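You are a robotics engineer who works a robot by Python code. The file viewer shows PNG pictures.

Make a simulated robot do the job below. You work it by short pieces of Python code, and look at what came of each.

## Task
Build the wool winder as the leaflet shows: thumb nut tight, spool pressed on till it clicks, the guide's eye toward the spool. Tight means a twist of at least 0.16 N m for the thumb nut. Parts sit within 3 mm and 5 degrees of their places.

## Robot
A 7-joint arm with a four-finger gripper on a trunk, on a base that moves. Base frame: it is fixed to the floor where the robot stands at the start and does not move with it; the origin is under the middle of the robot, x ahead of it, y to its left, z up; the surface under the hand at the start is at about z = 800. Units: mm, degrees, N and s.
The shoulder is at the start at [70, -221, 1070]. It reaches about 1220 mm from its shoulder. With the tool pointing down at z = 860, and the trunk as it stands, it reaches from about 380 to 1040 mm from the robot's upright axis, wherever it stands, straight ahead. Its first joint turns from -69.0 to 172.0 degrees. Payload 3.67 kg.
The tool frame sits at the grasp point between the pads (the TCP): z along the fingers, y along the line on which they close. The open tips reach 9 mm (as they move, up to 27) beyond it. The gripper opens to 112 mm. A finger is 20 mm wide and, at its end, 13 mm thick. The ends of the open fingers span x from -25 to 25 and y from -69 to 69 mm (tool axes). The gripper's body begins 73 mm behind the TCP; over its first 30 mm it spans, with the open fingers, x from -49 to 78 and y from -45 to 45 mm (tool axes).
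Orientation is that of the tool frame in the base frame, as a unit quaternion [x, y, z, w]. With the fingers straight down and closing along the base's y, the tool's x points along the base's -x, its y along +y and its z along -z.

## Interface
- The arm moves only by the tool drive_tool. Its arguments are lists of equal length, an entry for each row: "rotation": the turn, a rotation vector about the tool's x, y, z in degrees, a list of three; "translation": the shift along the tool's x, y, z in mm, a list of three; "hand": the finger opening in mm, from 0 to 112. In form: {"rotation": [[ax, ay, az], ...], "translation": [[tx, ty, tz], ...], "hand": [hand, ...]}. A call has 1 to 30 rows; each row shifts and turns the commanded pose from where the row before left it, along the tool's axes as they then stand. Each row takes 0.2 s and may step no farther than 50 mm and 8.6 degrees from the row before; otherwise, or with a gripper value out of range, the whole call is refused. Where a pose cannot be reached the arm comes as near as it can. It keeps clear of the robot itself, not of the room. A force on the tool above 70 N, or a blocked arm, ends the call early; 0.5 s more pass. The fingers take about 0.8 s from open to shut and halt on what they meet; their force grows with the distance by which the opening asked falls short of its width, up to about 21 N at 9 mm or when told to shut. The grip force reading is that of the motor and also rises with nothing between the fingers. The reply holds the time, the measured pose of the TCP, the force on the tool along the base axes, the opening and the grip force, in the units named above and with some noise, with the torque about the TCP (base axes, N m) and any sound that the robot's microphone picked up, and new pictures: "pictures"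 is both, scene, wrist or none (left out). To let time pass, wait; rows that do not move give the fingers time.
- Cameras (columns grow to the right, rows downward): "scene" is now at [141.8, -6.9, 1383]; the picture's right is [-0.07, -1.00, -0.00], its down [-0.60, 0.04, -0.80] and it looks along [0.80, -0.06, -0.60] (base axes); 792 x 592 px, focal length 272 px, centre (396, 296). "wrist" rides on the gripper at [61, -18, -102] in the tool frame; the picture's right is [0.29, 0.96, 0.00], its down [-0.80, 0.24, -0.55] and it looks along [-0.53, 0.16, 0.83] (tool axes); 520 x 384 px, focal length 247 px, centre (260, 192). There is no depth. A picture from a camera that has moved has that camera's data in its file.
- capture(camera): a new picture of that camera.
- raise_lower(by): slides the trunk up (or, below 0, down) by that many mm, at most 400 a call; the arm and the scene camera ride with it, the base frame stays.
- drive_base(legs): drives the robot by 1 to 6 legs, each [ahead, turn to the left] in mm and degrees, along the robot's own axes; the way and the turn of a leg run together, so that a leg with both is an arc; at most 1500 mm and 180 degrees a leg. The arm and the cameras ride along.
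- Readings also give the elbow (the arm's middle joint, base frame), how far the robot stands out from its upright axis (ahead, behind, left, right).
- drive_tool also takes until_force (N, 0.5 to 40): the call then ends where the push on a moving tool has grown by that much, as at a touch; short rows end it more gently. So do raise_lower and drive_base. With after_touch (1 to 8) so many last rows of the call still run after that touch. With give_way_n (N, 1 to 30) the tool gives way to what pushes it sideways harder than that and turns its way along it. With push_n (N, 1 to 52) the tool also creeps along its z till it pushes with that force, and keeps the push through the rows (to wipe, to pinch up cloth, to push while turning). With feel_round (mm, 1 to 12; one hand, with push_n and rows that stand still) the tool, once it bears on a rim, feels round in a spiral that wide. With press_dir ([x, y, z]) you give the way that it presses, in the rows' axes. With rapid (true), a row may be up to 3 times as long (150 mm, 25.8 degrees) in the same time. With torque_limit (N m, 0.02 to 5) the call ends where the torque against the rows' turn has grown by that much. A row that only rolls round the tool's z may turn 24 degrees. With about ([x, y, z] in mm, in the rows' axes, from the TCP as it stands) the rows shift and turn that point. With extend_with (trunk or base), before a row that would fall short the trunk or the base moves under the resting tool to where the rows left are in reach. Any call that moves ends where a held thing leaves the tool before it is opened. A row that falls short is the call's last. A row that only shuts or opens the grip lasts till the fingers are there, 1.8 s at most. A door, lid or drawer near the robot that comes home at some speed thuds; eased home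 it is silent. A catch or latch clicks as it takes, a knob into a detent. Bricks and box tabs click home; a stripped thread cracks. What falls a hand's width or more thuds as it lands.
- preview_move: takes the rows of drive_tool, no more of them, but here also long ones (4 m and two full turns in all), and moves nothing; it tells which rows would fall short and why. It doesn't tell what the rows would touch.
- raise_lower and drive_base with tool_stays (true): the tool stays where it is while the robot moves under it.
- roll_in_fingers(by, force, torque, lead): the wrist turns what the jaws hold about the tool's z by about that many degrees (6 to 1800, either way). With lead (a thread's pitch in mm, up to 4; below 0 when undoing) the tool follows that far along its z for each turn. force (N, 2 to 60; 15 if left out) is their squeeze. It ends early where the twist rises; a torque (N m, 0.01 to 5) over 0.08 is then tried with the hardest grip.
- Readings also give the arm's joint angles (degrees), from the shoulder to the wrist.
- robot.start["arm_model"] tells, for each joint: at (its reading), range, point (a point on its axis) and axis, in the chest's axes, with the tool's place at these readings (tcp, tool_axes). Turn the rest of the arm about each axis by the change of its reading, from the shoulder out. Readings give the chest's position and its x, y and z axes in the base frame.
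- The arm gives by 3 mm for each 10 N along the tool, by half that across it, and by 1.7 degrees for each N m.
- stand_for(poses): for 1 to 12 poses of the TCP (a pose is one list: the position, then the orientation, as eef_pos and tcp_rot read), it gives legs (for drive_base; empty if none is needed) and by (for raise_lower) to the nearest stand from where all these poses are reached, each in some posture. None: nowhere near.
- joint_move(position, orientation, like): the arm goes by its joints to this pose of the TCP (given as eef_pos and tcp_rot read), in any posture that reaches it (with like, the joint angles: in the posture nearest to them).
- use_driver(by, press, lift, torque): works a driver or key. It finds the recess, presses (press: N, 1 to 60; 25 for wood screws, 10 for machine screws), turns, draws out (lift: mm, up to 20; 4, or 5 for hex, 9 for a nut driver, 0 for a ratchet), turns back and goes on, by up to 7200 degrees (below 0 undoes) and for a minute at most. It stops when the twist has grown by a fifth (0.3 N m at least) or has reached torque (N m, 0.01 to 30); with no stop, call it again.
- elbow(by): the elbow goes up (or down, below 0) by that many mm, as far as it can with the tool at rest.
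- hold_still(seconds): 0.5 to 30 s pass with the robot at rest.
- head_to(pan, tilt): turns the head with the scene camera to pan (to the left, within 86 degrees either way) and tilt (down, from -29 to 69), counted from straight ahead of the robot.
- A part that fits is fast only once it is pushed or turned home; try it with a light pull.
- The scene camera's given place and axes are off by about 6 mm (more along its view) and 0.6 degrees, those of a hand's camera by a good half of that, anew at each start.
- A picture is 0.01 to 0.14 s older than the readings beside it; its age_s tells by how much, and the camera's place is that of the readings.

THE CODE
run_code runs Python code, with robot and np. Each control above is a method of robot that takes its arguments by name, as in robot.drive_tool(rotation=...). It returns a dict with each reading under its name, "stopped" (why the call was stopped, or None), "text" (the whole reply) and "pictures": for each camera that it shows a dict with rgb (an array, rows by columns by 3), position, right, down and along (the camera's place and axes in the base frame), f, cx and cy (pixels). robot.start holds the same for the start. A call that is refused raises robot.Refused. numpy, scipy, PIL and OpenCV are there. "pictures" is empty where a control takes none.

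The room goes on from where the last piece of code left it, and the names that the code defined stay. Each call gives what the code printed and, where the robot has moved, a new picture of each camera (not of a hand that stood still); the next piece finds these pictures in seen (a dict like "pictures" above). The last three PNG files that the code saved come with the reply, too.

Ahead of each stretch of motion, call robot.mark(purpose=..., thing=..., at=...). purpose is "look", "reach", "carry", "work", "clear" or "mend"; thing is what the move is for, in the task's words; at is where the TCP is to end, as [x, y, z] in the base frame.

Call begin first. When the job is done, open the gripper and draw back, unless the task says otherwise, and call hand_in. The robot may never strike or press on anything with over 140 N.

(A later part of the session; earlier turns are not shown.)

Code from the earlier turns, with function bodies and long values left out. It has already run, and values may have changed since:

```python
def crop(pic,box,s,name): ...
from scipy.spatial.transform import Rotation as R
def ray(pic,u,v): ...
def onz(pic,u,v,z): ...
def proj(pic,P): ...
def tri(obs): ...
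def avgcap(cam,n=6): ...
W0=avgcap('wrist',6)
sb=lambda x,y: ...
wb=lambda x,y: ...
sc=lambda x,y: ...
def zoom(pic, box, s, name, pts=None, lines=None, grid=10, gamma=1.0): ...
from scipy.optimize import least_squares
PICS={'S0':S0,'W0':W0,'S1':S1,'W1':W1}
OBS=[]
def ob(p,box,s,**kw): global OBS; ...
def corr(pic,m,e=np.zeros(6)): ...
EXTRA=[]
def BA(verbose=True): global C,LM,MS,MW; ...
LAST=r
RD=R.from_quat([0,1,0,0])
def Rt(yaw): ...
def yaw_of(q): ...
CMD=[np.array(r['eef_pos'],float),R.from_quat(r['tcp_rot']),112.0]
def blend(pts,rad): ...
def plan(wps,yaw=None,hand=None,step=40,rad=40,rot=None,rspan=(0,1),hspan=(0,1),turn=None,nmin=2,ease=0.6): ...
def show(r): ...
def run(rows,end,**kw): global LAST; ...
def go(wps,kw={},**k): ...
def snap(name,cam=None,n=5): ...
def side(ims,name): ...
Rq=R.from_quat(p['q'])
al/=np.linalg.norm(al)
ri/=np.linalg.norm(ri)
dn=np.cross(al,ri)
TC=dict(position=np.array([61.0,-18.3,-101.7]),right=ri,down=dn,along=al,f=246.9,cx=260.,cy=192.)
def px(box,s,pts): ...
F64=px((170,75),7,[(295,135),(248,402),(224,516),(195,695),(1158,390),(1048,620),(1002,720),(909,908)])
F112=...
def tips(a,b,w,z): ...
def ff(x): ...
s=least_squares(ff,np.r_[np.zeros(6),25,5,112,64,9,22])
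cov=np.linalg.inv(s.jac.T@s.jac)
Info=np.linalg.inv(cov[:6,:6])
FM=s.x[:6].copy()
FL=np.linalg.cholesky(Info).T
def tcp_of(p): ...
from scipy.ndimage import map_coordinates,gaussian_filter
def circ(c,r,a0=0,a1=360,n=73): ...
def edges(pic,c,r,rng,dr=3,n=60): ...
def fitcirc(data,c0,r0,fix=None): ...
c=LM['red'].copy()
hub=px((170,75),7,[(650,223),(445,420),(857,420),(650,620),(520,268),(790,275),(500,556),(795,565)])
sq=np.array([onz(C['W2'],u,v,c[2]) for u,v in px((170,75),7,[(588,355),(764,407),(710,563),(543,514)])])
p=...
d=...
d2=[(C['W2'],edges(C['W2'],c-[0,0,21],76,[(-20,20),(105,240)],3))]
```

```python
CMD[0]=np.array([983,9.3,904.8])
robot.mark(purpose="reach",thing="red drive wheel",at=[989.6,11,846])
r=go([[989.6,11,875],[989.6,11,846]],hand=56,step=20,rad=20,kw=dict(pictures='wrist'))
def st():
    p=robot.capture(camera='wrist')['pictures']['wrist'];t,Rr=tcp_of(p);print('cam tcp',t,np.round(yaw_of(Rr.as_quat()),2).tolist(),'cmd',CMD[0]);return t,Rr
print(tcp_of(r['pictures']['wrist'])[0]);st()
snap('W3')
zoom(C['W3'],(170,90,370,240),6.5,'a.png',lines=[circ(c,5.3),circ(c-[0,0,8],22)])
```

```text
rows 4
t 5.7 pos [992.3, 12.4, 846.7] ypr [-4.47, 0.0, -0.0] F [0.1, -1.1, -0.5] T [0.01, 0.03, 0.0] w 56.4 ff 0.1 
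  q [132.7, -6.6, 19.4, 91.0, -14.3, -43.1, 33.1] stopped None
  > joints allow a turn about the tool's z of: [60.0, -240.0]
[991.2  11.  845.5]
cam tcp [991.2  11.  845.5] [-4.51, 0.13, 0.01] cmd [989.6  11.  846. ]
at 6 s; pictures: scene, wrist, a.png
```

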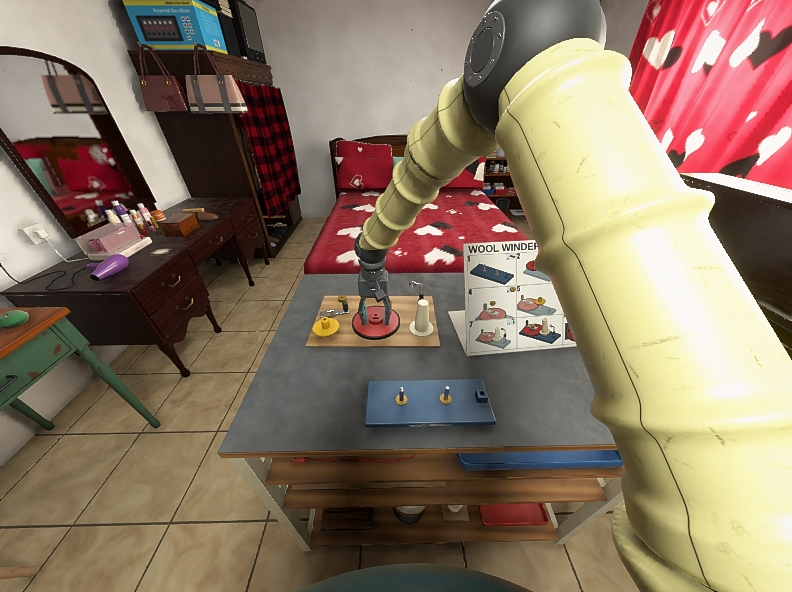

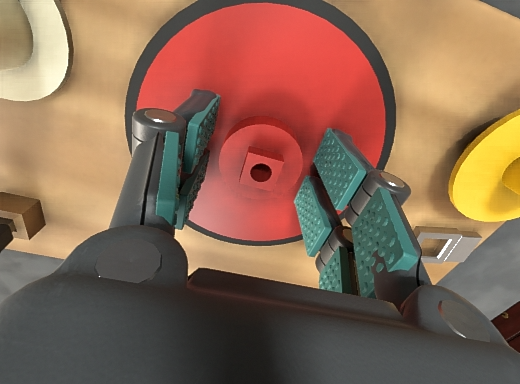

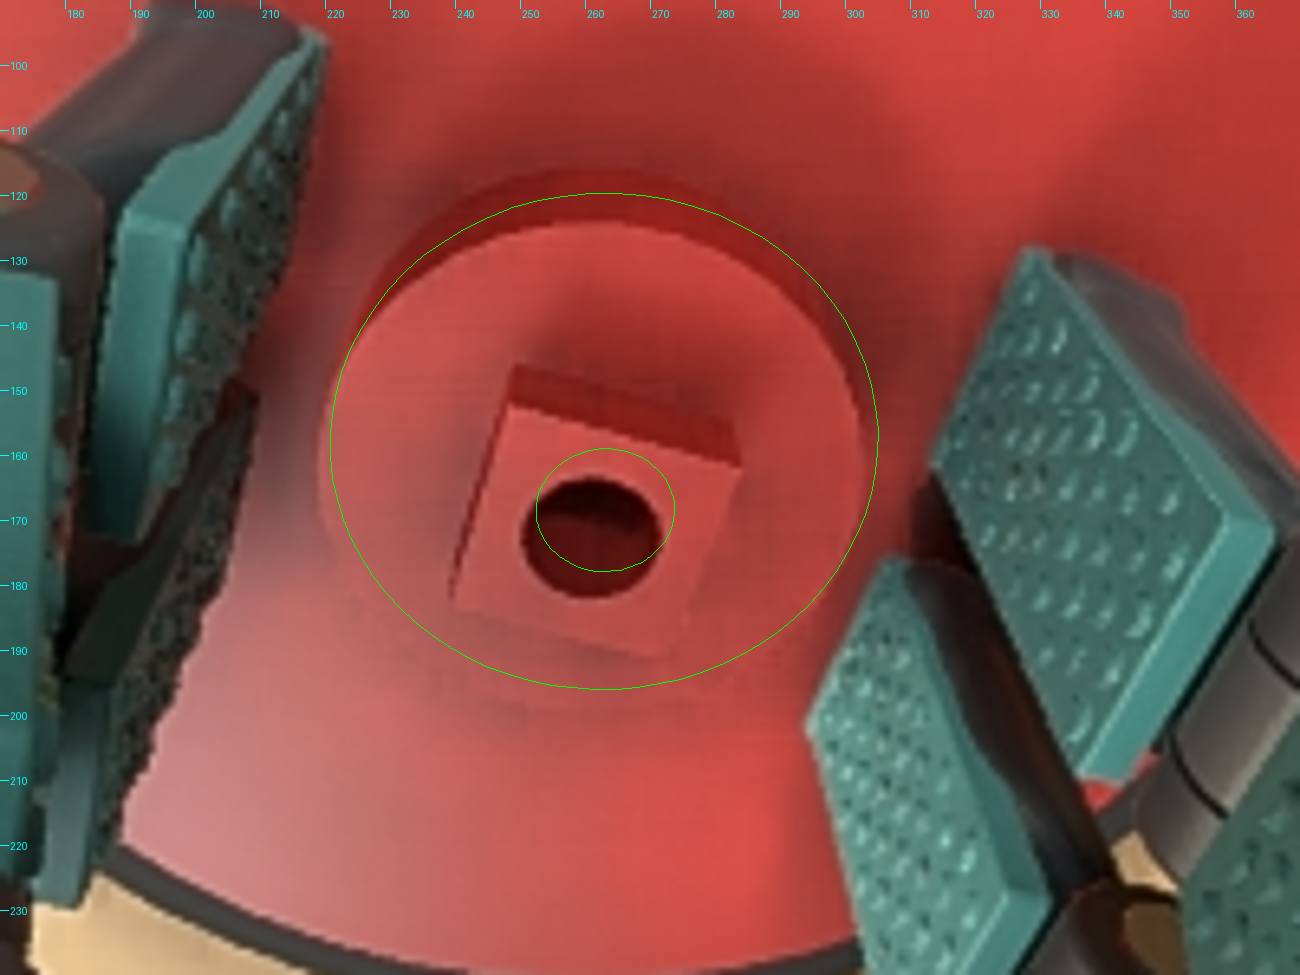

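```python
def hview(name):
    # camera in a hand frame: origin TCP, x=-tool x, y=tool y, z up
    t=corr(TC,MW);q=dict(t)
    for k in('position','right','down','along'): q[k]=RD.apply(t[k])
    q['rgb']=PICS[name]['rgb'];return q
h=hview('W3')
e=edges(h,[0.5,0,-28.5],73.7,[(-15,15),(105,150),(225,250)],2.5,120);print('tyre',fitcirc([(h,e)],[0,0,-28],73.7,{3:73.7}))
e2=edges(h,[0.5,0,-7],5.3,[(0,360)],1.5,40);print('hole',fitcirc([(h,e2)],[0,0,-7],5.3,{2:-7}))
tp=px((170,90),6.5,[(330,40),(260,398),(1025,245),(928,466),(884,553),(803,727)])
for z in (-24,-25,-26):print(z,[onz(h,u,v,z)[:2] for u,v in tp])
```

```text
tyre ([0.03, -0.92, -27.09, 73.7], 0.05)
hole ([1.09, -0.43, -7.0, 5.32], 0.03)
-24 [array([-25.2, -28.5]), array([  5. , -28.5]), array([-25.5,  28. ]), array([-5.1, 28.4]), array([ 4.1, 28. ]), array([24.3, 27.9])]
-25 [array([-25. , -28.6]), array([  5.4, -28.6]), array([-25.2,  28.4]), array([-4.7, 28.7]), array([ 4.6, 28.4]), array([24.9, 28.2])]
-26 [array([-24.7, -28.7]), array([  5.9, -28.6]), array([-25. ,  28.8]), array([-4.2, 29.1]), array([ 5.1, 28.7]), array([25.6, 28.6])]
at 6 s; pictures: none, as the robot has not moved
```

```python
def grip(w,d=(0,0,0),**kw):
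    d=np.array(d,float)
    return run(dict(rotation=[[0,0,0]],translation=[CMD[1].inv().apply(d).tolist()],hand=[w]),[CMD[0]+d,CMD[1],float(w)],**kw)
def cat(*rs): return {k:sum([r[k] for r in rs],[]) for k in rs[0]}
def still(n,w): return dict(rotation=[[0,0,0]]*n,translation=[[0,0,0]]*n,hand=[w]*n)
rows,end=plan([CMD[0]+[0,-0.8,1.3]],hand=50,nmin=1); end[2]=0.
r=run(cat(rows,still(1,0)),end)
snap('W4');h=hview('W4')
e=edges(h,[0,0,-28.5],73.7,[(-15,15),(105,150),(225,250)],2.5,120);print('tyre',fitcirc([(h,e)],[0,0,-28],73.7,{3:73.7}))
e2=edges(h,[0,0,-7],5.3,[(0,360)],1.5,40);print('hole',fitcirc([(h,e2)],[0,0,-7],5.3,{2:-7}));st()
zoom(h,(100,0,440,300),3.5,'a.png',pts=np.r_[e,e2])
```

```text
t 6.4 pos [990.4, 10.2, 846.4] ypr [-4.47, 0.0, -0.0] F [-0.2, -0.4, -0.4] T [-0.06, 0.03, -0.02] w 39.9 ff 20.7 
  q [132.8, -6.5, 19.3, 91.2, -14.3, -43.1, 33.1] stopped None
  > joints allow a turn about the tool's z of: [60.0, -240.0]
tyre ([-0.76, -0.45, -28.66, 73.7], 0.06)
hole ([-0.46, -0.23, -7.0, 5.25], 0.03)
cam tcp [989.1  11.3 846.3] [-4.4, 0.08, 0.04] cmd [989.6  10.2 847.3]
at 6 s; pictures: scene, wrist, a.png
```

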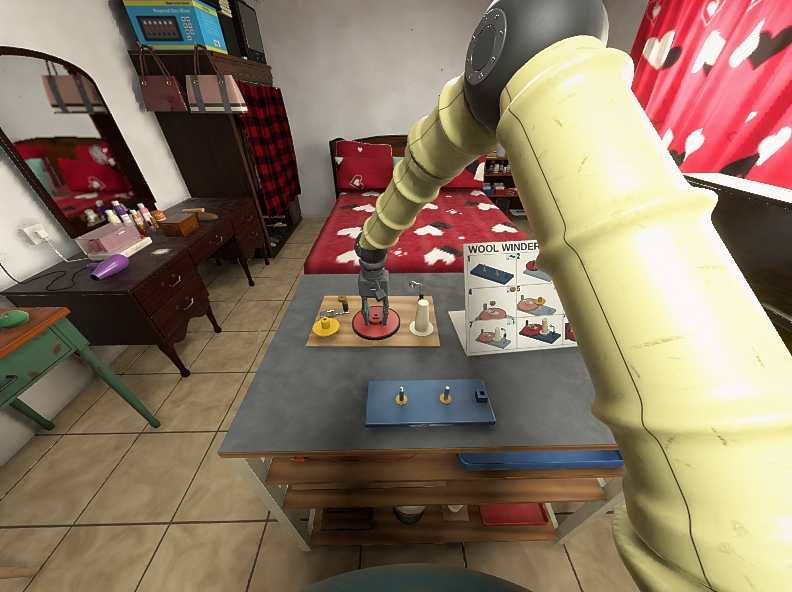

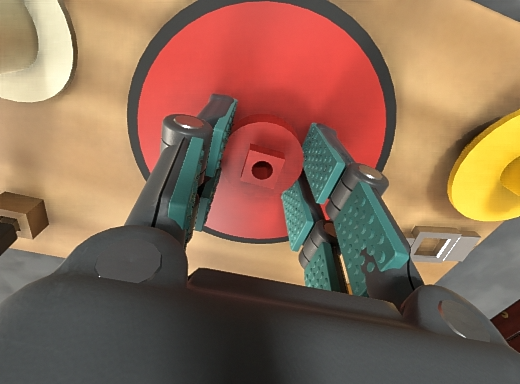

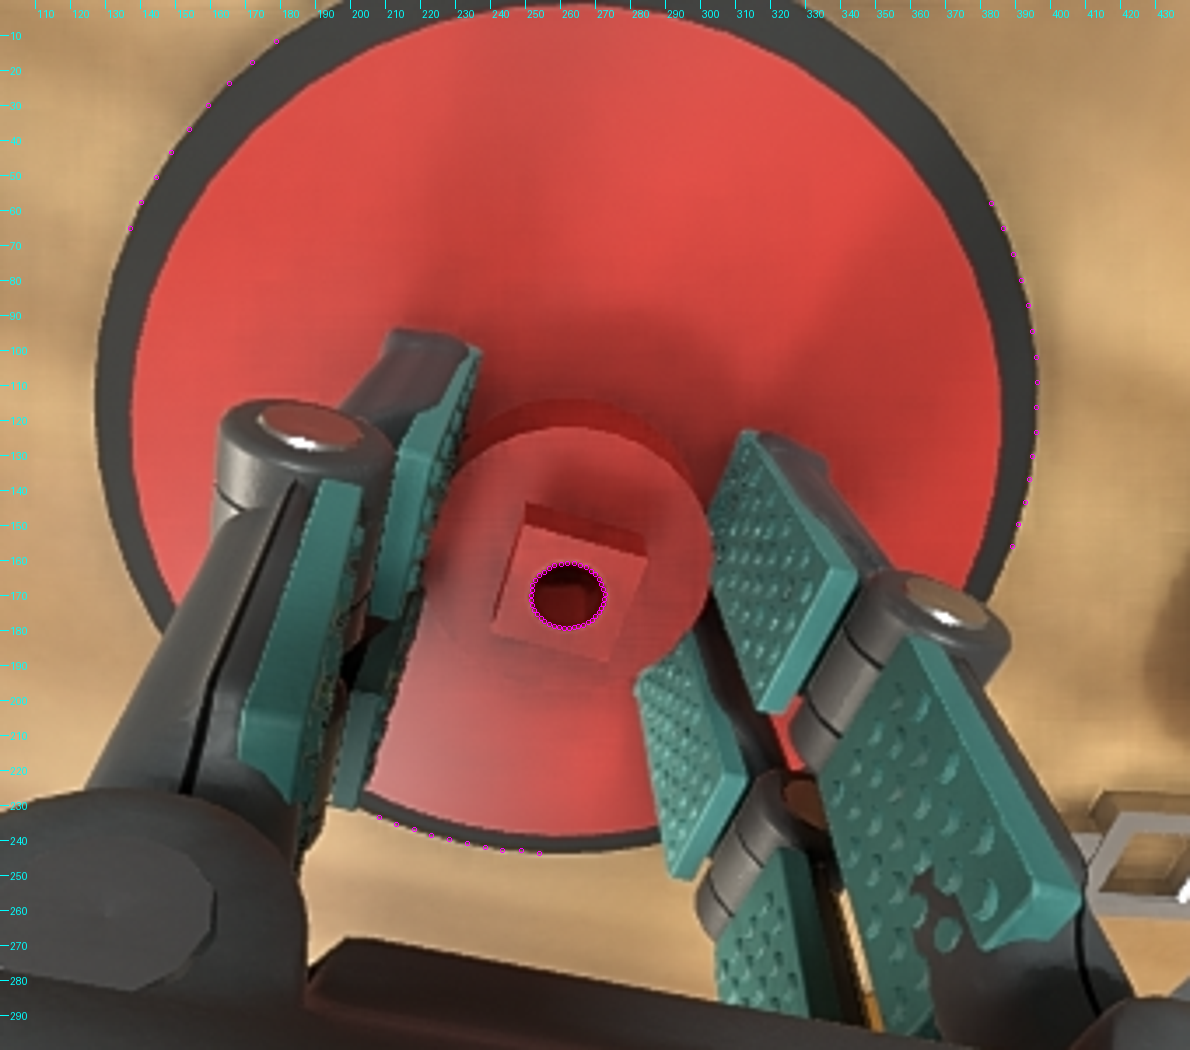

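```python
robot.mark(purpose="carry",thing="red drive wheel",at=[712.3,-41.4,862])
rows,end=plan([[989.6,10.2,930],[712.3,-41.4,940],[712.3,-41.4,915]],yaw=-3.2,step=45,rad=50)
print(robot.preview_move(**rows)['text'])
r=run(rows,end);st()
snap('W5');snap('S5');h=hview('W5')
e=edges(h,[0,0,-28.5],73.7,[(-15,15),(105,150),(225,250)],2.5,120);print('tyre',fitcirc([(h,e)],[0,0,-28],73.7,{3:73.7}))
e2=edges(h,[0,0,-7],5.3,[(0,360)],1.5,40);print('hole',fitcirc([(h,e2)],[0,0,-7],5.3,{2:-7}))
zoom(C['W5'],(0,0,520,300),2.6,'a.png',pts=[LM[k] for k in('pin1','pin2','wash2','baseBL','baseFL','sock')],grid=20)
zoom(C['S5'],(350,330,505,435),8,'b.png',pts=[LM[k] for k in('pin1','pin2','wash2','baseBL','baseFL','sock')])
```

```text
every row is in reach
t 9.1 pos [714.2, -41.3, 915.5] ypr [-3.67, 0.11, 0.23] F [-0.5, -0.6, -1.3] T [0.0, 0.0, 0.02] w 39.9 ff 21.5 
  q [158.6, -2.5, 24.0, 131.3, -12.9, -28.7, 38.2] stopped None
  > joints allow a turn about the tool's z of: [70.0, -260.0]
cam tcp [713.4 -40.5 915.3] [-3.48, 0.28, 0.02] cmd [712.3 -41.4 915. ]
tyre ([-0.75, -0.47, -28.62, 73.7], 0.05)
hole ([-0.52, -0.24, -7.0, 5.26], 0.03)
at 9 s; pictures: scene, wrist, a.png, b.png
```

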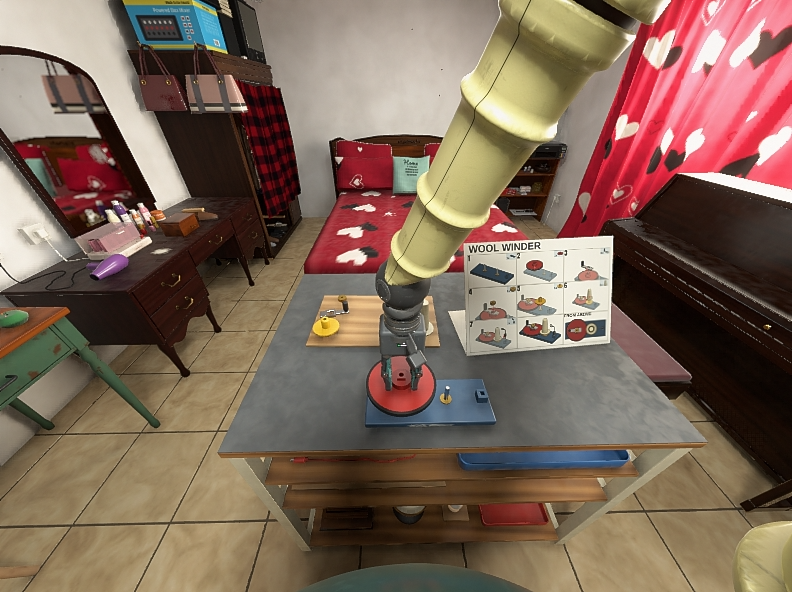

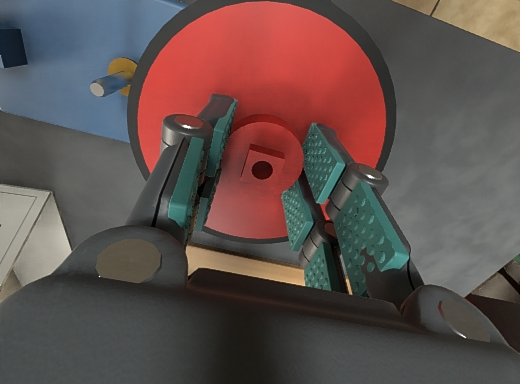

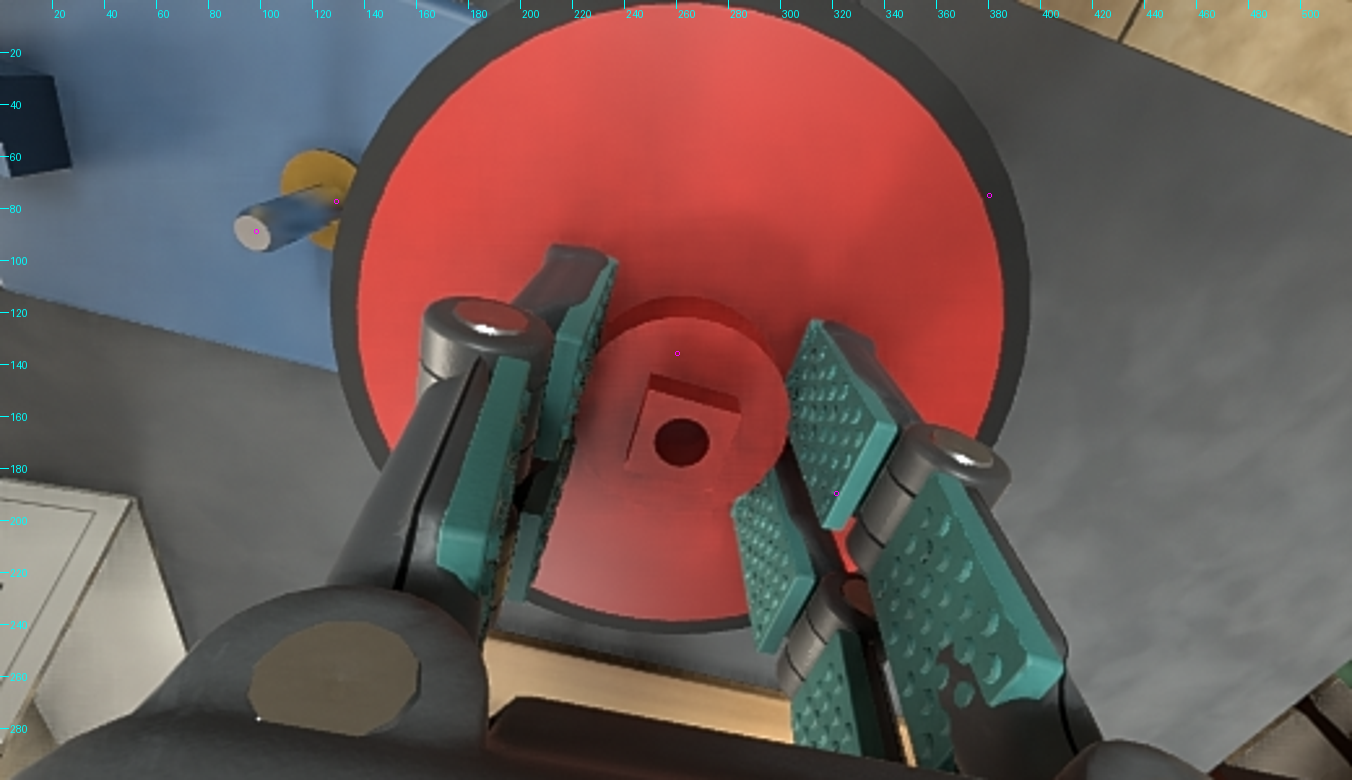

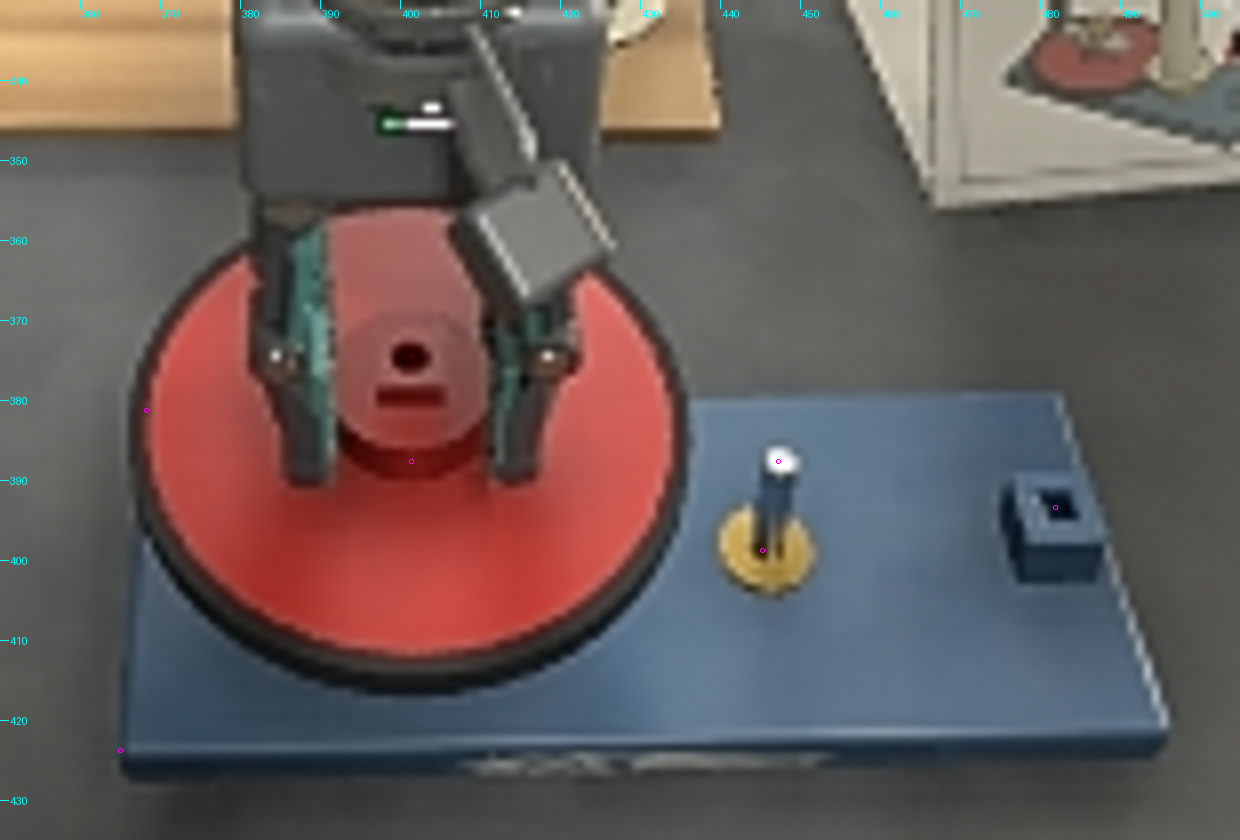

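```python
zoom(C['W5'],(0,0,200,150),6.5,'a.png')
```

```text
at 9 s; pictures: a.png
```

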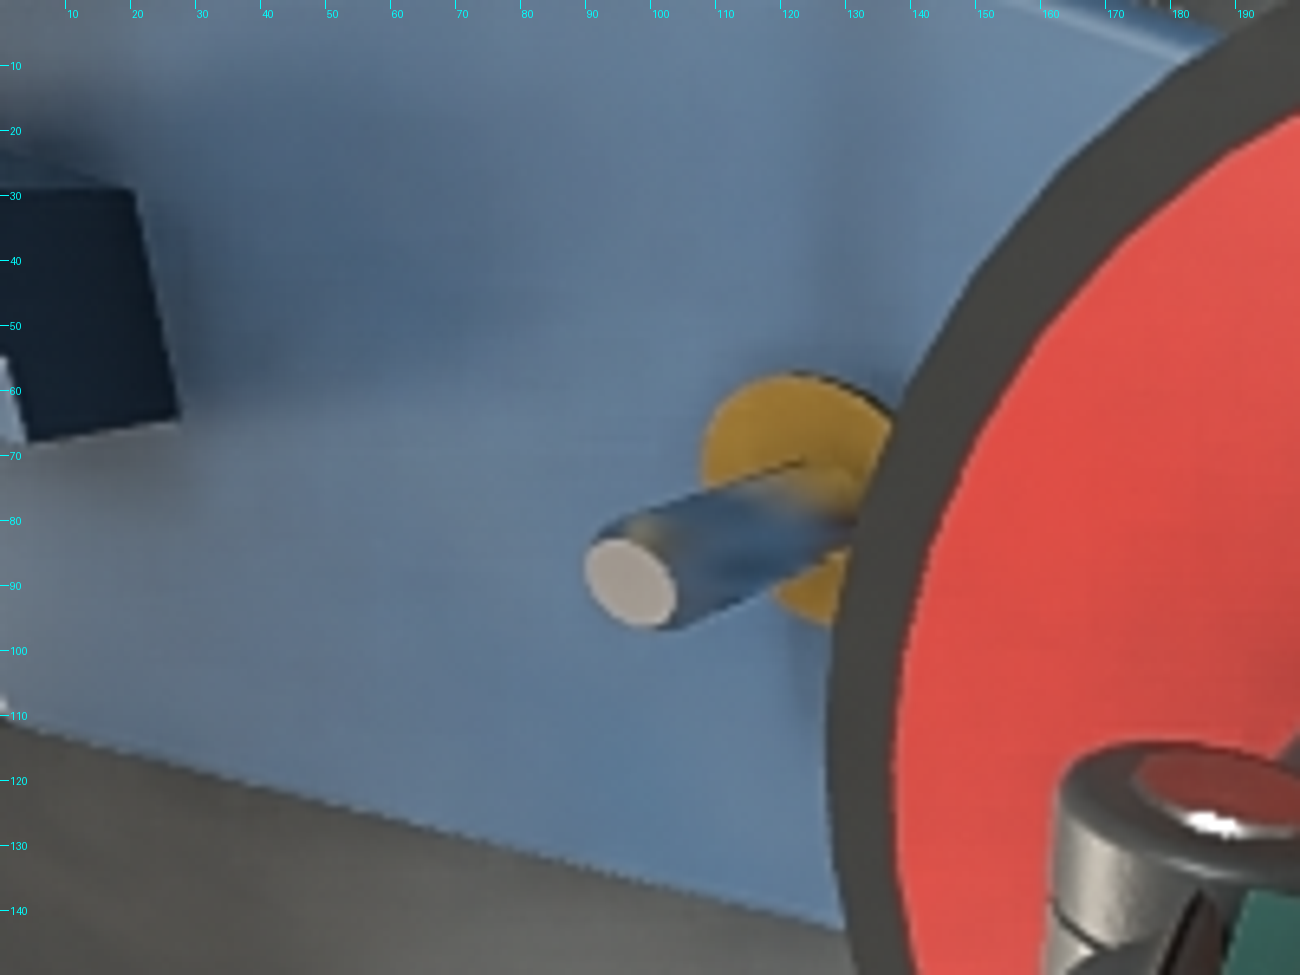

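```python
import inspect
w2=px((0,0),6.5,[(702,460),(720,410),(790,375),(850,390),(890,418),(778,598),(825,624)])
cw=fitcirc([(C['W5'],w2)],LM['wash2'],13,{2:819.5});print(cw)
u,v=proj(C['W5'],cw[0][:3])
ob('W5',(0,0),1,wash2=(u,v)); ob('W5',(0,0),6.5,pin2=(630,582),sockBL=(27,443))
u,v=proj(h,[-0.52,-0.24,-7]);ob('W5',(0,0),1,h5=(u,v));ob('S1',(350,330),8,h5=(410,356))
PN=[.7,.7,.7,.1,.1,.1]
def BA(verbose=True,only=None):
    global MW,MS,LM,C
    names=sorted({o[1] for o in OBS if sum(1 for x in OBS if x[1]==o[1])>1})
    pn=[p for p in PICS if any(o[0]==p and o[1] in names for o in OBS)]
    L0=[LM[n] if n in LM else tri([(C[o[0]],o[2],o[3]) for o in OBS if o[1]==n])[0] for n in names]
    oo=[o for o in OBS if o[1] in names]
    def un(x):
        mw,ms=x[:6],x[6:12];E=x[12:12+6*len(pn)].reshape(-1,6);L=dict(zip(names,x[12+6*len(pn):].reshape(-1,3)))
        c={p:corr(PICS[p],mw if p[0]=='W' else ms,E[i]) for i,p in enumerate(pn)}
        return mw,ms,E,L,c
    def f(x):
        mw,ms,E,L,c=un(x)
        r=[(proj(c[o[0]],L[o[1]])-o[2:4])/0.35 for o in oo]
        r+=[ms/[4,4,12,.5,.5,.5],(E/PN).ravel()]
        for grp in (['bFL','bFR','bBL','bBR'],['baseFL','baseFR','baseBL','baseBR'],['wash1','wash2'],['sock','sockFL','sockBL','sockFR','sockBR']):
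            z=np.array([L[g][2] for g in grp if g in L]); r.append((z-z.mean())/0.3)
        r.append((L['pin1']-L['wash1'])[:2]/0.2); r.append((L['pin2']-L['wash2'])[:2]/0.2)
        for g in EXTRA: r.append(np.atleast_1d(g(mw,ms,L,c)))
        return np.concatenate(r)
    s=least_squares(f,np.r_[MW,MS,np.zeros(6*len(pn)),np.ravel(L0)],loss='soft_l1',f_scale=2,max_nfev=15)
    MW,MS,E,LM,C=un(s.x)
    for p in PICS:
        if p not in C: C[p]=corr(PICS[p],MW if p[0]=='W' else MS)
    sd=np.sqrt(np.diag(np.linalg.inv(s.jac.T@s.jac)))
    if verbose:
        with np.printoptions(precision=2):
            print('MW',MW,sd[:6]);print('MS',MS,sd[6:12])
        for i,n in enumerate(names):
            if only is None or n in only: print(n,LM[n],sd[12+6*len(pn)+3*i:][:3])
        for o in oo:
            e=proj(C[o[0]],LM[o[1]])-o[2:4]
            if np.abs(e).max()>0.7: print('  res',o[:2],e)
BA()
def inhand(name,P):
    c=C[name];h=hview(name);A=np.stack([c['right'],c['down'],c['along']],1);B=np.stack([h['right'],h['down'],h['along']],1)
    return h['position']+B@A.T@(np.array(P)-c['position'])
print([inhand('W5',LM[k]) for k in('pin1','wash1','pin2','wash2','h5')])
be=[onz(h,u,v,-99.5) for u,v in px((0,0),6.5,[(0,722),(420,826),(842,931)])];print(be)
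```

```text
([706.61, -143.18, 819.5, 13.13], 0.04)
MW [-0.99  2.92  2.3  -0.02 -0.12  0.28] [0.39 0.42 0.96 0.14 0.15 0.07]
MS [-3.93  1.66 15.14  0.29  0.08  0.09] [2.14 2.19 2.12 0.17 0.17 0.14]
bBL [1148.9  190.9  804.6] [2.4 1.4 1.8]
bBR [1119.  -187.5  804.7] [3.1 1.7 1.8]
bFL [910.4 211.3 804.6] [1.4 1.2 1.8]
bFR [ 879.2 -167.3  804.7] [1.2 1.2 1.8]
baseBL [769.9  32.9 815.6] [0.9 0.7 1.6]
baseBR [ 754.9 -244.3  815.6] [1.4 1.4 1.7]
baseFL [663.6  39.  815.6] [0.9 0.7 1.7]
baseFR [ 649.5 -238.9  815.5] [0.9 1.3 1.7]
chole [1041.7  155.2  812.2] [2.8 1.4 3.2]
eye [1072.3 -109.   890.1] [2.3 1.5 2. ]
gbend [1074.6 -137.9  887. ] [1.9 1.5 1.8]
h5 [712.1 -40.4 909.3] [1.9 0.7 3.5]
knob [1047.8  106.5  847.9] [3.7 1.3 4.2]
nut [1112.   124.4  820.3] [3.9 1.4 3.7]
pin1 [711.9 -41.9 864.1] [1.  0.7 2.2]
pin2 [ 706.4 -142.   860.8] [0.9 1.  1.7]
red [989.6  10.8 838.9] [1.1 0.7 1.8]
sock [ 701.5 -221.6  838.5] [1.  1.3 1.8]
sockBL [ 713.3 -211.1  838.5] [0.9 1.4 1.8]
sockFL [ 690.8 -209.6  838.5] [1.  1.3 1.8]
sockFR [ 690.3 -231.7  838.6] [1.  1.4 1.8]
spool [ 952.4 -124.9  907. ] [9.5 2.1 6.7]
wash1 [711.9 -42.  820. ] [1.  0.7 2. ]
wash2 [ 706.3 -142.   820.1] [0.9 1.  1.9]
yel [965.5 157.5 851.7] [1.  1.  1.4]
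[array([ -1.,  -2., -51.]), array([ -0.8,  -2.1, -95. ]), array([  -0.4, -102.2,  -54.2]), array([  -0.3, -102.3,  -94.9]), array([-1.1, -0.4, -5.8])]
[array([  55.3, -202.4,  -99.5]), array([  54.9, -154.5,  -99.5]), array([  54.5, -102.7,  -99.5])]
at 9 s; pictures: none, as the robot has not moved
```

```python
p=CMD[0]+[-0.1,-1.6,0]
robot.mark(purpose="carry",thing="red drive wheel",at=[p[0],p[1],860])
r=go([p-[0,0,5],p-[0,0,59]],step=5,rad=3,ease=0,kw=dict(until_force=5));st()
snap('W6')
zoom(C['W6'],(170,90,370,240),6,'a.png')
```

```text
rows 12
t 12.2 pos [715.0, -41.7, 860.1] ypr [-3.44, 0.22, 0.24] F [0.6, 0.8, -3.1] T [0.01, -0.01, 0.0] w 39.9 ff 20.8 
  q [153.2, -5.7, 22.2, 132.1, -13.3, -21.6, 38.3] stopped stopped in row 12: the force on the tool changed by as much as was asked; the commanded pose now lies on the row's line, as far along as the tool got
  > joints allow a turn about the tool's z of: [60.0, -260.0]
  > stopped in row 12: the force on the tool changed by as much as was asked; the commanded pose now lies on the row's line, as far along as the tool got
cam tcp [713.  -42.1 858.8] [-3.42, 0.08, 0.13] cmd [715.  -41.7 860.1]
at 12 s; pictures: scene, wrist, a.png
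```

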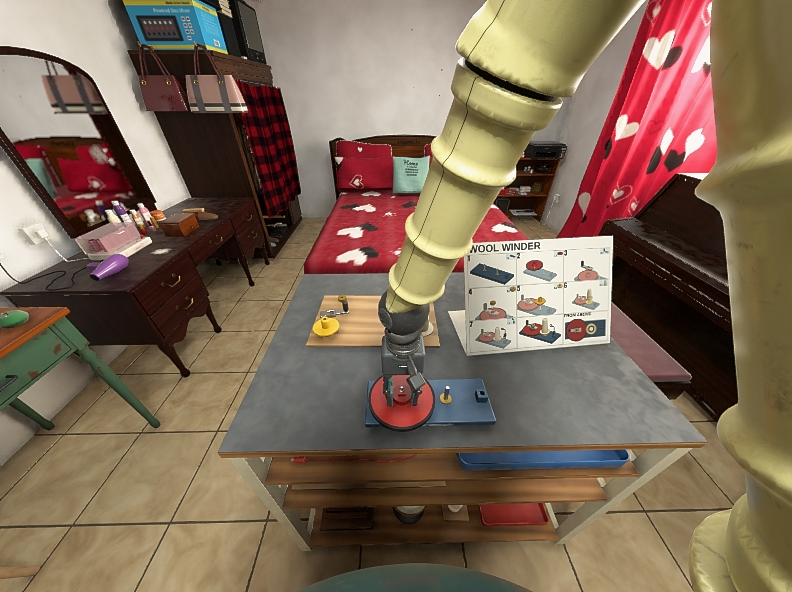

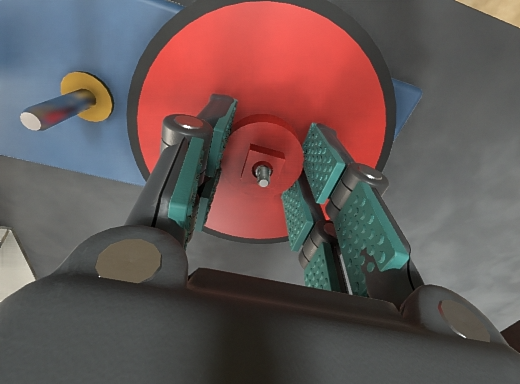

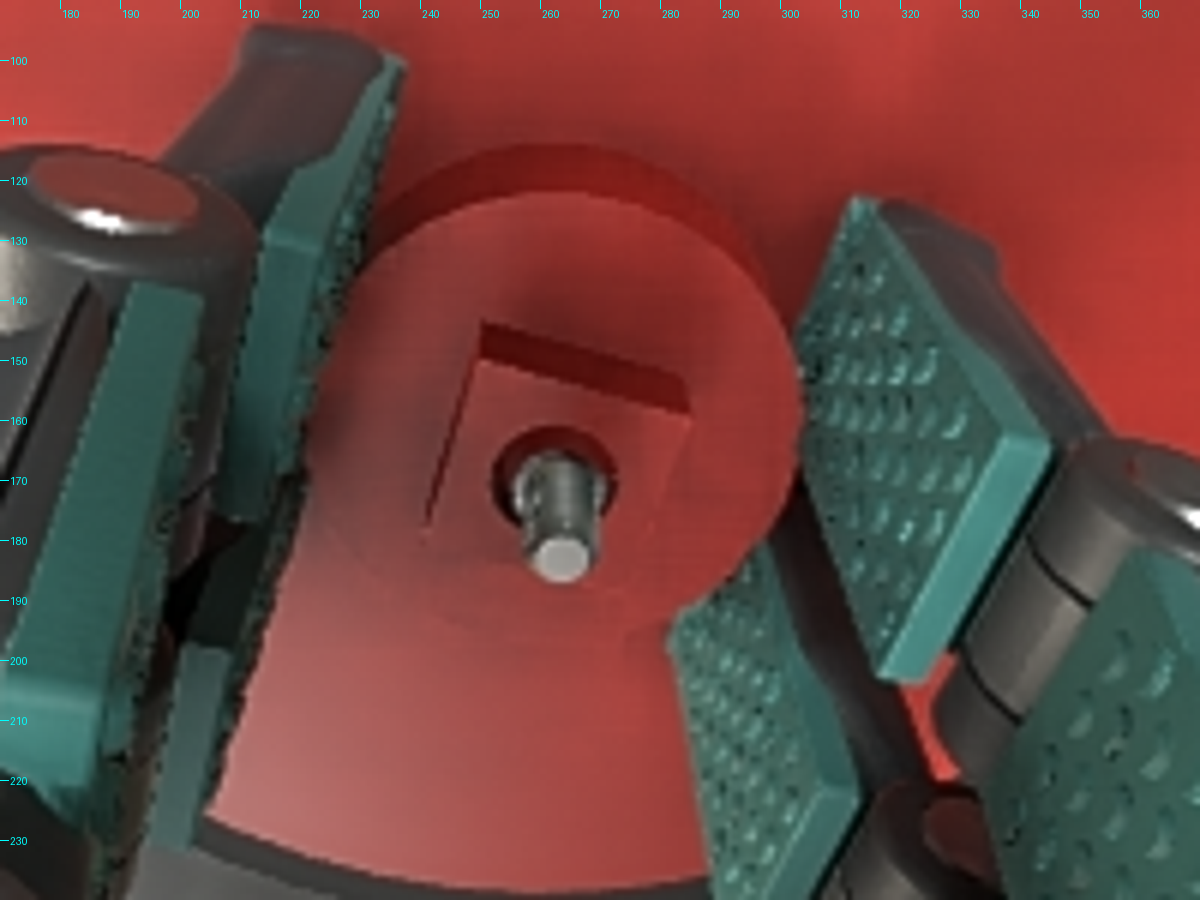

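```python
CMD[0]=np.array([712.2,-43.0,860.]);CMD[1]=Rt(-3.2)
def run(rows,end,**kw):
    global LAST
    r=robot.drive_tool(**rows,**kw); LAST=r
    if r['stopped'] or any(k in kw for k in('push_n','give_way_n')):
        t,_=tcp_of(robot.capture(camera='wrist')['pictures']['wrist']); m=(t+np.array(r['eef_pos']))/2
        if 'until_force' in kw: CMD[:]=[np.array([end[0][0],end[0][1],m[2]+0.3]),end[1],end[2]]   # vertical approaches only
        else: CMD[:]=[m-[1,0.5,0],R.from_quat(r['tcp_rot']),end[2]]
    else: CMD[:]=end
    show(r); return r
h=hview('W6')
print('stud top',[ (z,onz(h,170+562/6,90+558/6,z)) for z in (2,4,6)])
e=edges(h,[0,-100,-40],13,[(60,300)],2,40);print('wash2',fitcirc([(h,e)],[0,-100,-40],13,{2:-40}))
def pv(P,yaw,turn=None):
    p0,R0,h0=CMD; d=yaw-yaw_of(R0.as_quat())[0] if turn is None else turn
    n=8;T=[];Q=[];Rp=R0
    T.append(R0.inv().apply([0,0,70]).tolist());Q.append([0,0,0])
    for i in range(n):
        T.append(Rp.inv().apply((np.array(P)-p0)/n).tolist());Q.append([0,0,-d/n]);Rp=R.from_euler('z',d/n,degrees=True)*Rp
    T.append([0,0,70]);Q.append([0,0,0])
    print(P,yaw,robot.preview_move(rotation=Q,translation=T,hand=[h0]*len(T))['text'])
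pv([1042,155,833],-83);pv([1042,155,833],97);pv([712,-43,870],-93);pv([712,-43,870],267)
ims=[zoom(C['W4'],(400,210,500,280),7,'a.png'),zoom(C['W1'],(240,185,310,245),9,'a.png')];side(ims,'a.png')
```

```text
stud top [(2, array([1. , 0.8, 2. ])), (4, array([-0.1,  0.5,  4. ])), (6, array([-1.3,  0.1,  6. ]))]
wash2 ([0.63, -100.12, -40.0, 13.02], 0.08)
[1042, 155, 833] -83 every row is in reach
[1042, 155, 833] 97 every row is in reach
[712, -43, 870] -93 every row is in reach
[712, -43, 870] 267 would fall short: row 10 (row 10: joint 7 at its end (1 is at the shoulder); short by 29.0 mm and 1.0 degrees; another posture of the arm reaches the last pose; with extend_with the robot looks for a place from which the rows are in reach)
at 12 s; pictures: scene, wrist, a.png
```

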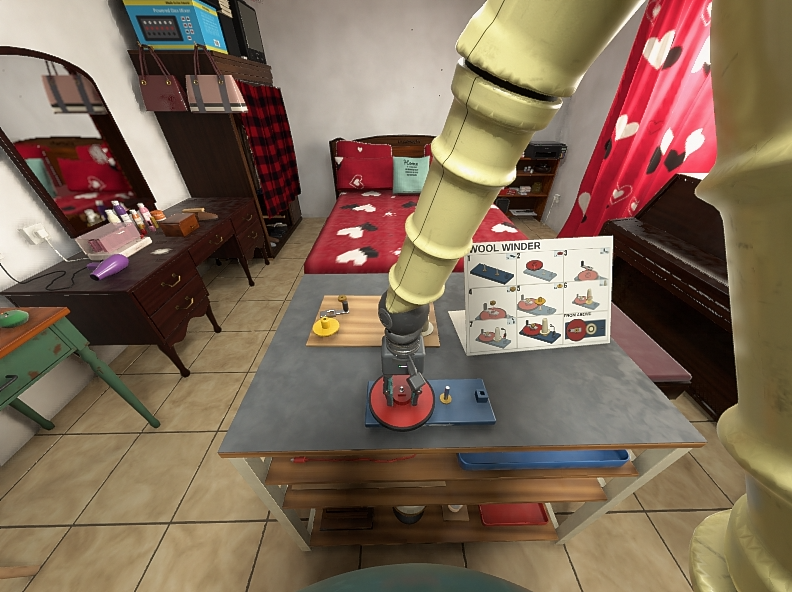

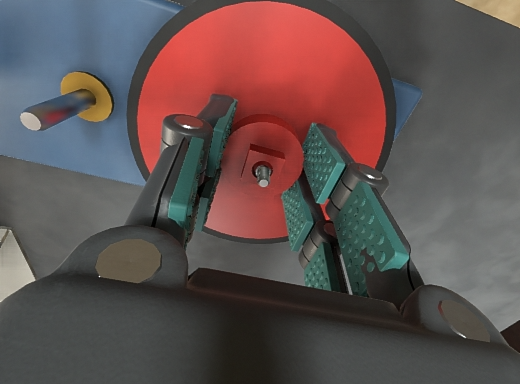

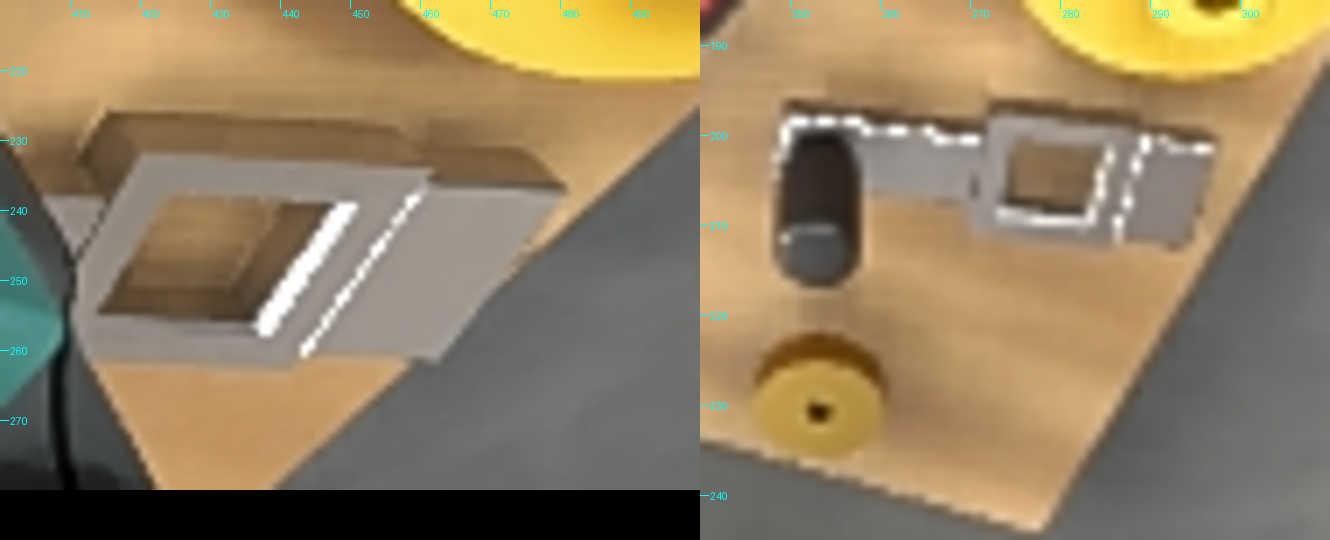

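```python
fr=np.array([onz(C['W4'],u,v,812.5) for u,v in px((400,210),7,[(140,153),(437,171),(297,368),(560,186),(440,361),(170,196),(357,203),(266,337),(88,325)])]);print(fr)
f1=np.array([onz(C['W1'],u,v,812.5) for u,v in px((240-700/9,185),9,[(990,111),(1150,125),(1125,245),(972,235),(785,112),(1214,140),(1188,250),(1055,178)])]);print(f1)
print(onz(C['W1'],253,213.4,848))
y=LM['yel']
for z in(820,824):
  e=edges(C['W2'],[y[0],y[1],z],38,[(-40,10),(130,200)],4);e1=edges(C['W1'],[y[0],y[1],z],38,[(0,360)],4)
  print(fitcirc([(C['W2'],e),(C['W1'],e1)],[y[0],y[1],z],38))
```

```text
[[1029.   139.5  812.5]
 [1024.8  171.9  812.5]
 [1055.7  176.3  812.5]
 [1024.   186.3  812.5]
 [1051.2  191.8  812.5]
 [1034.   146.1  812.5]
 [1030.7  166.5  812.5]
 [1051.7  169.6  812.5]
 [1054.1  148.5  812.5]]
[[1027.9  137.5  812.5]
 [1021.8  170.7  812.5]
 [1053.4  176.7  812.5]
 [1060.2  143.9  812.5]
 [1040.3   96.6  812.5]
 [1021.6  185.   812.5]
 [1050.8  190.3  812.5]
 [1040.5  156.2  812.5]]
[1047.6  106.4  848. ]
([965.85, 158.58, 822.39, 38.36], 0.16)
([965.86, 158.66, 822.32, 38.36], 0.19)
at 12 s; pictures: none, as the robot has not moved
```

```python
robot.mark(purpose="clear",thing="red drive wheel",at=[712,-43,920])
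r=grip(54)
robot.mark(purpose="reach",thing="crank",at=[1041.5,156.5,833])
rows,end=plan([[712.2,-43,945],[1041.5,156.5,945],[1041.5,156.5,868]],yaw=-82,hand=42,step=48,rad=50,rspan=(0.18,0.9),hspan=(0.3,0.8))
print(robot.preview_move(**rows)['text'],len(rows['hand']))
r=run(rows,end);st()
snap('W7');h=hview('W7')
zoom(h,(120,0,420,280),4,'a.png')
```

```text
t 12.8 pos [715.2, -42.0, 859.9] ypr [-3.44, 0.22, 0.24] F [-1.0, -0.2, -0.4] T [-0.03, -0.01, 0.01] w 54.3 ff 0.0 
  q [153.1, -5.7, 22.1, 132.0, -13.3, -21.6, 38.2] stopped None
  > mean force: [0.17, 0.49, -0.61]
  > joints allow a turn about the tool's z of: [60.0, -260.0]
every row is in reach 15
t 16.3 pos [1043.0, 160.2, 869.5] ypr [-82.13, 0.09, 0.08] F [-0.1, 0.3, -0.1] T [-0.02, -0.02, -0.03] w 43.6 ff 0.1 
  q [125.3, -14.2, 26.4, 70.7, -16.4, -55.7, 118.1] stopped None
  > joints allow a turn about the tool's z of: [30.0, -310.0]
cam tcp [1044.2  159.5  868.8] [-82.05, 0.09, 0.11] cmd [1041.5  156.5  868. ]
at 16 s; pictures: scene, wrist, a.png
```

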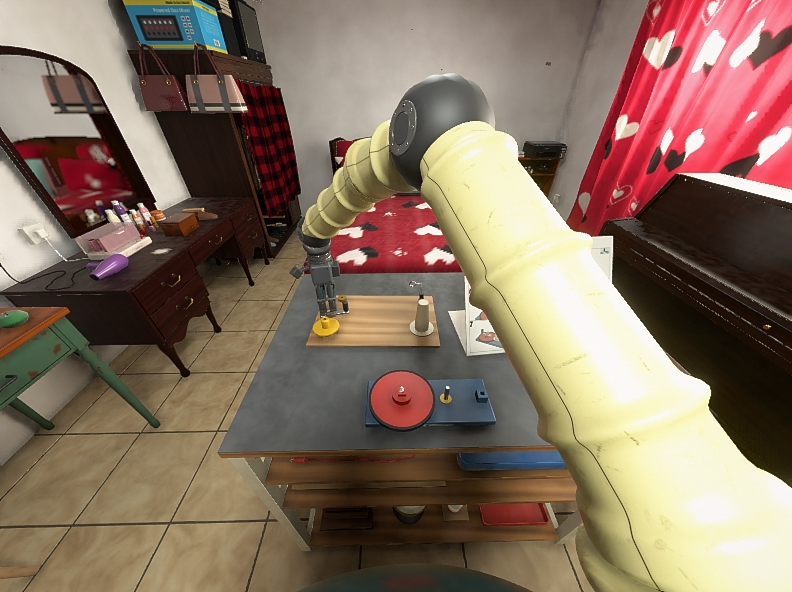

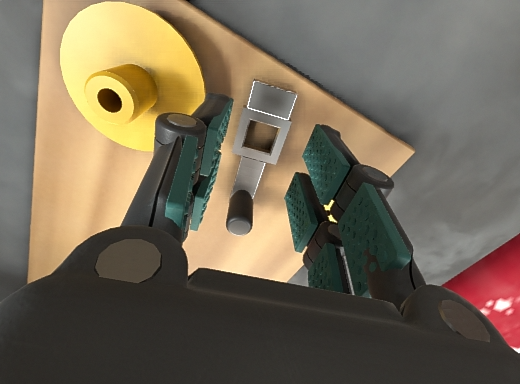

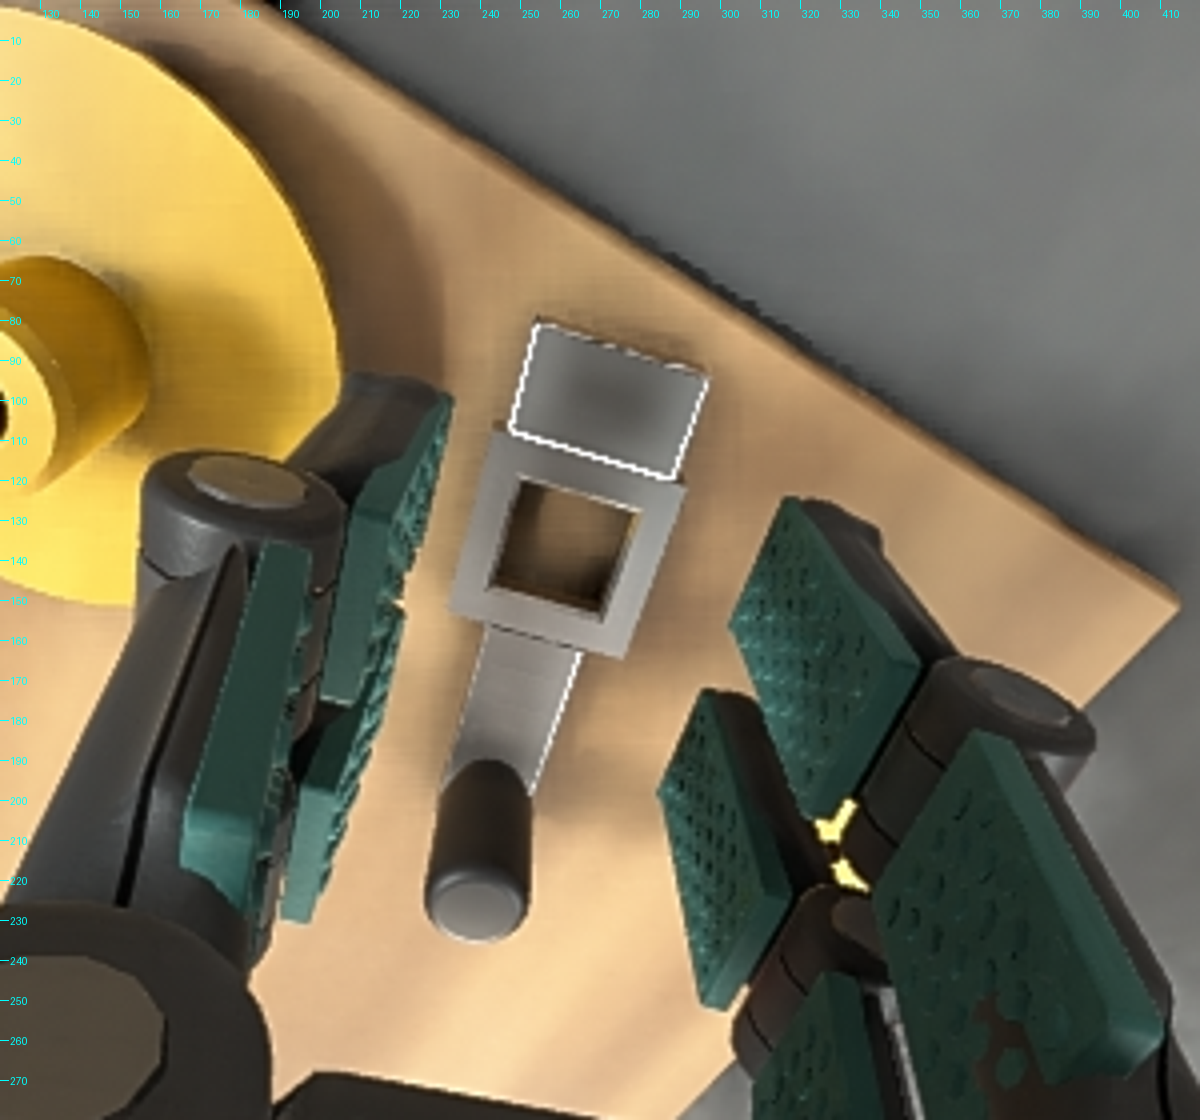

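```python
ob('W7',(120,0),4,cA=(448,610),cB=(494,431),cC=(686,486),cD=(623,659),bBL=(1182,604))
ob('W4',(400,210),7,cA=(140,153),cB=(437,171),cC=(297,368))
e=edges(C['W7'],LM['yel'],5.3,[(0,360)],3.5,30);cy=fitcirc([(C['W7'],e)],LM['yel'],5.3,{2:LM['yel'][2]});print(cy)
ob('W7',(0,0),1,yel=tuple(proj(C['W7'],cy[0][:3])))
ob('W4',(0,0),1,red=tuple(proj(hview('W4'),[-0.46,-0.23,-7])))
EXTRA.append(lambda mw,ms,L,c:np.r_[(L['cA'][2]-L['cB'][2])/.2,(L['cC'][2]-L['cB'][2])/.2,((L['cA']+L['cC'])/2-L['chole'])/.7])
BA(only=['cA','cB','cC','chole','bBL','yel','red','nut','pin1'])
print([inhand('W7',LM[k]) for k in('cA','cB','cC','bBL','yel','nut')])
h=hview('W7');zc=inhand('W7',LM['cA'])[2]
def quad(h,uv,z):
    q=np.array([onz(h,u,v,z) for u,v in uv])[:,:2];d=np.roll(q,-1,0)-q
    a=(np.degrees(np.arctan2(d[:,1],d[:,0]))+45)%90-45
    print('centre',np.round(q.mean(0),2).tolist(),'sides',np.linalg.norm(d,axis=1),'ang',a,round(a.mean(),2));return q
quad(h,px((120,0),4,[(448,610),(494,431),(686,486),(623,659)]),zc)
quad(h,px((120,0),4,[(485,590),(519,474),(643,510),(603,621)]),zc)
```

```text
([966.68, 159.18, 851.71, 5.36], 0.05)
MW [-0.9   2.74  2.92 -0.09 -0.16  0.26] [0.33 0.39 0.94 0.12 0.12 0.06]
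MS [-3.92  2.35 15.24  0.33  0.05  0.1 ] [2.07 2.16 2.09 0.16 0.15 0.14]
bBL [1151.   191.4  804. ] [1.4 0.7 1.5]
cA [1029.9  138.9  812.2] [0.7 0.6 1.1]
cB [1025.6  170.6  812.4] [0.7 0.6 1.1]
cC [1056.8  175.3  812.3] [0.7 0.7 1.1]
chole [1043.   156.2  811.7] [0.9 0.7 1.2]
nut [1113.2  124.9  819.7] [3.7 1.1 3.6]
pin1 [712.3 -41.6 863.4] [1.  0.7 2.1]
red [990.   11.1 838.5] [0.9 0.4 1.5]
yel [966.1 158.2 851. ] [0.6 0.6 1. ]
[array([ 18.1, -16.1, -56.5]), array([-14. , -16. , -56.4]), array([-14.2,  15.6, -56.3]), array([-17.1, 111.1, -64.4]), array([-10. , -76.7, -17.9]), array([ 43.4,  64.4, -48.8])]
centre [2.02, -0.16] sides [31.7 31.8 32.5 32.1] ang [-0.3  0.6  0.2 -0.9] -0.08
centre [1.93, -0.23] sides [20.9 20.9 20.7 21.1] ang [-1.1  0.  -0.6  0.5] -0.3
at 16 s; pictures: none, as the robot has not moved
```

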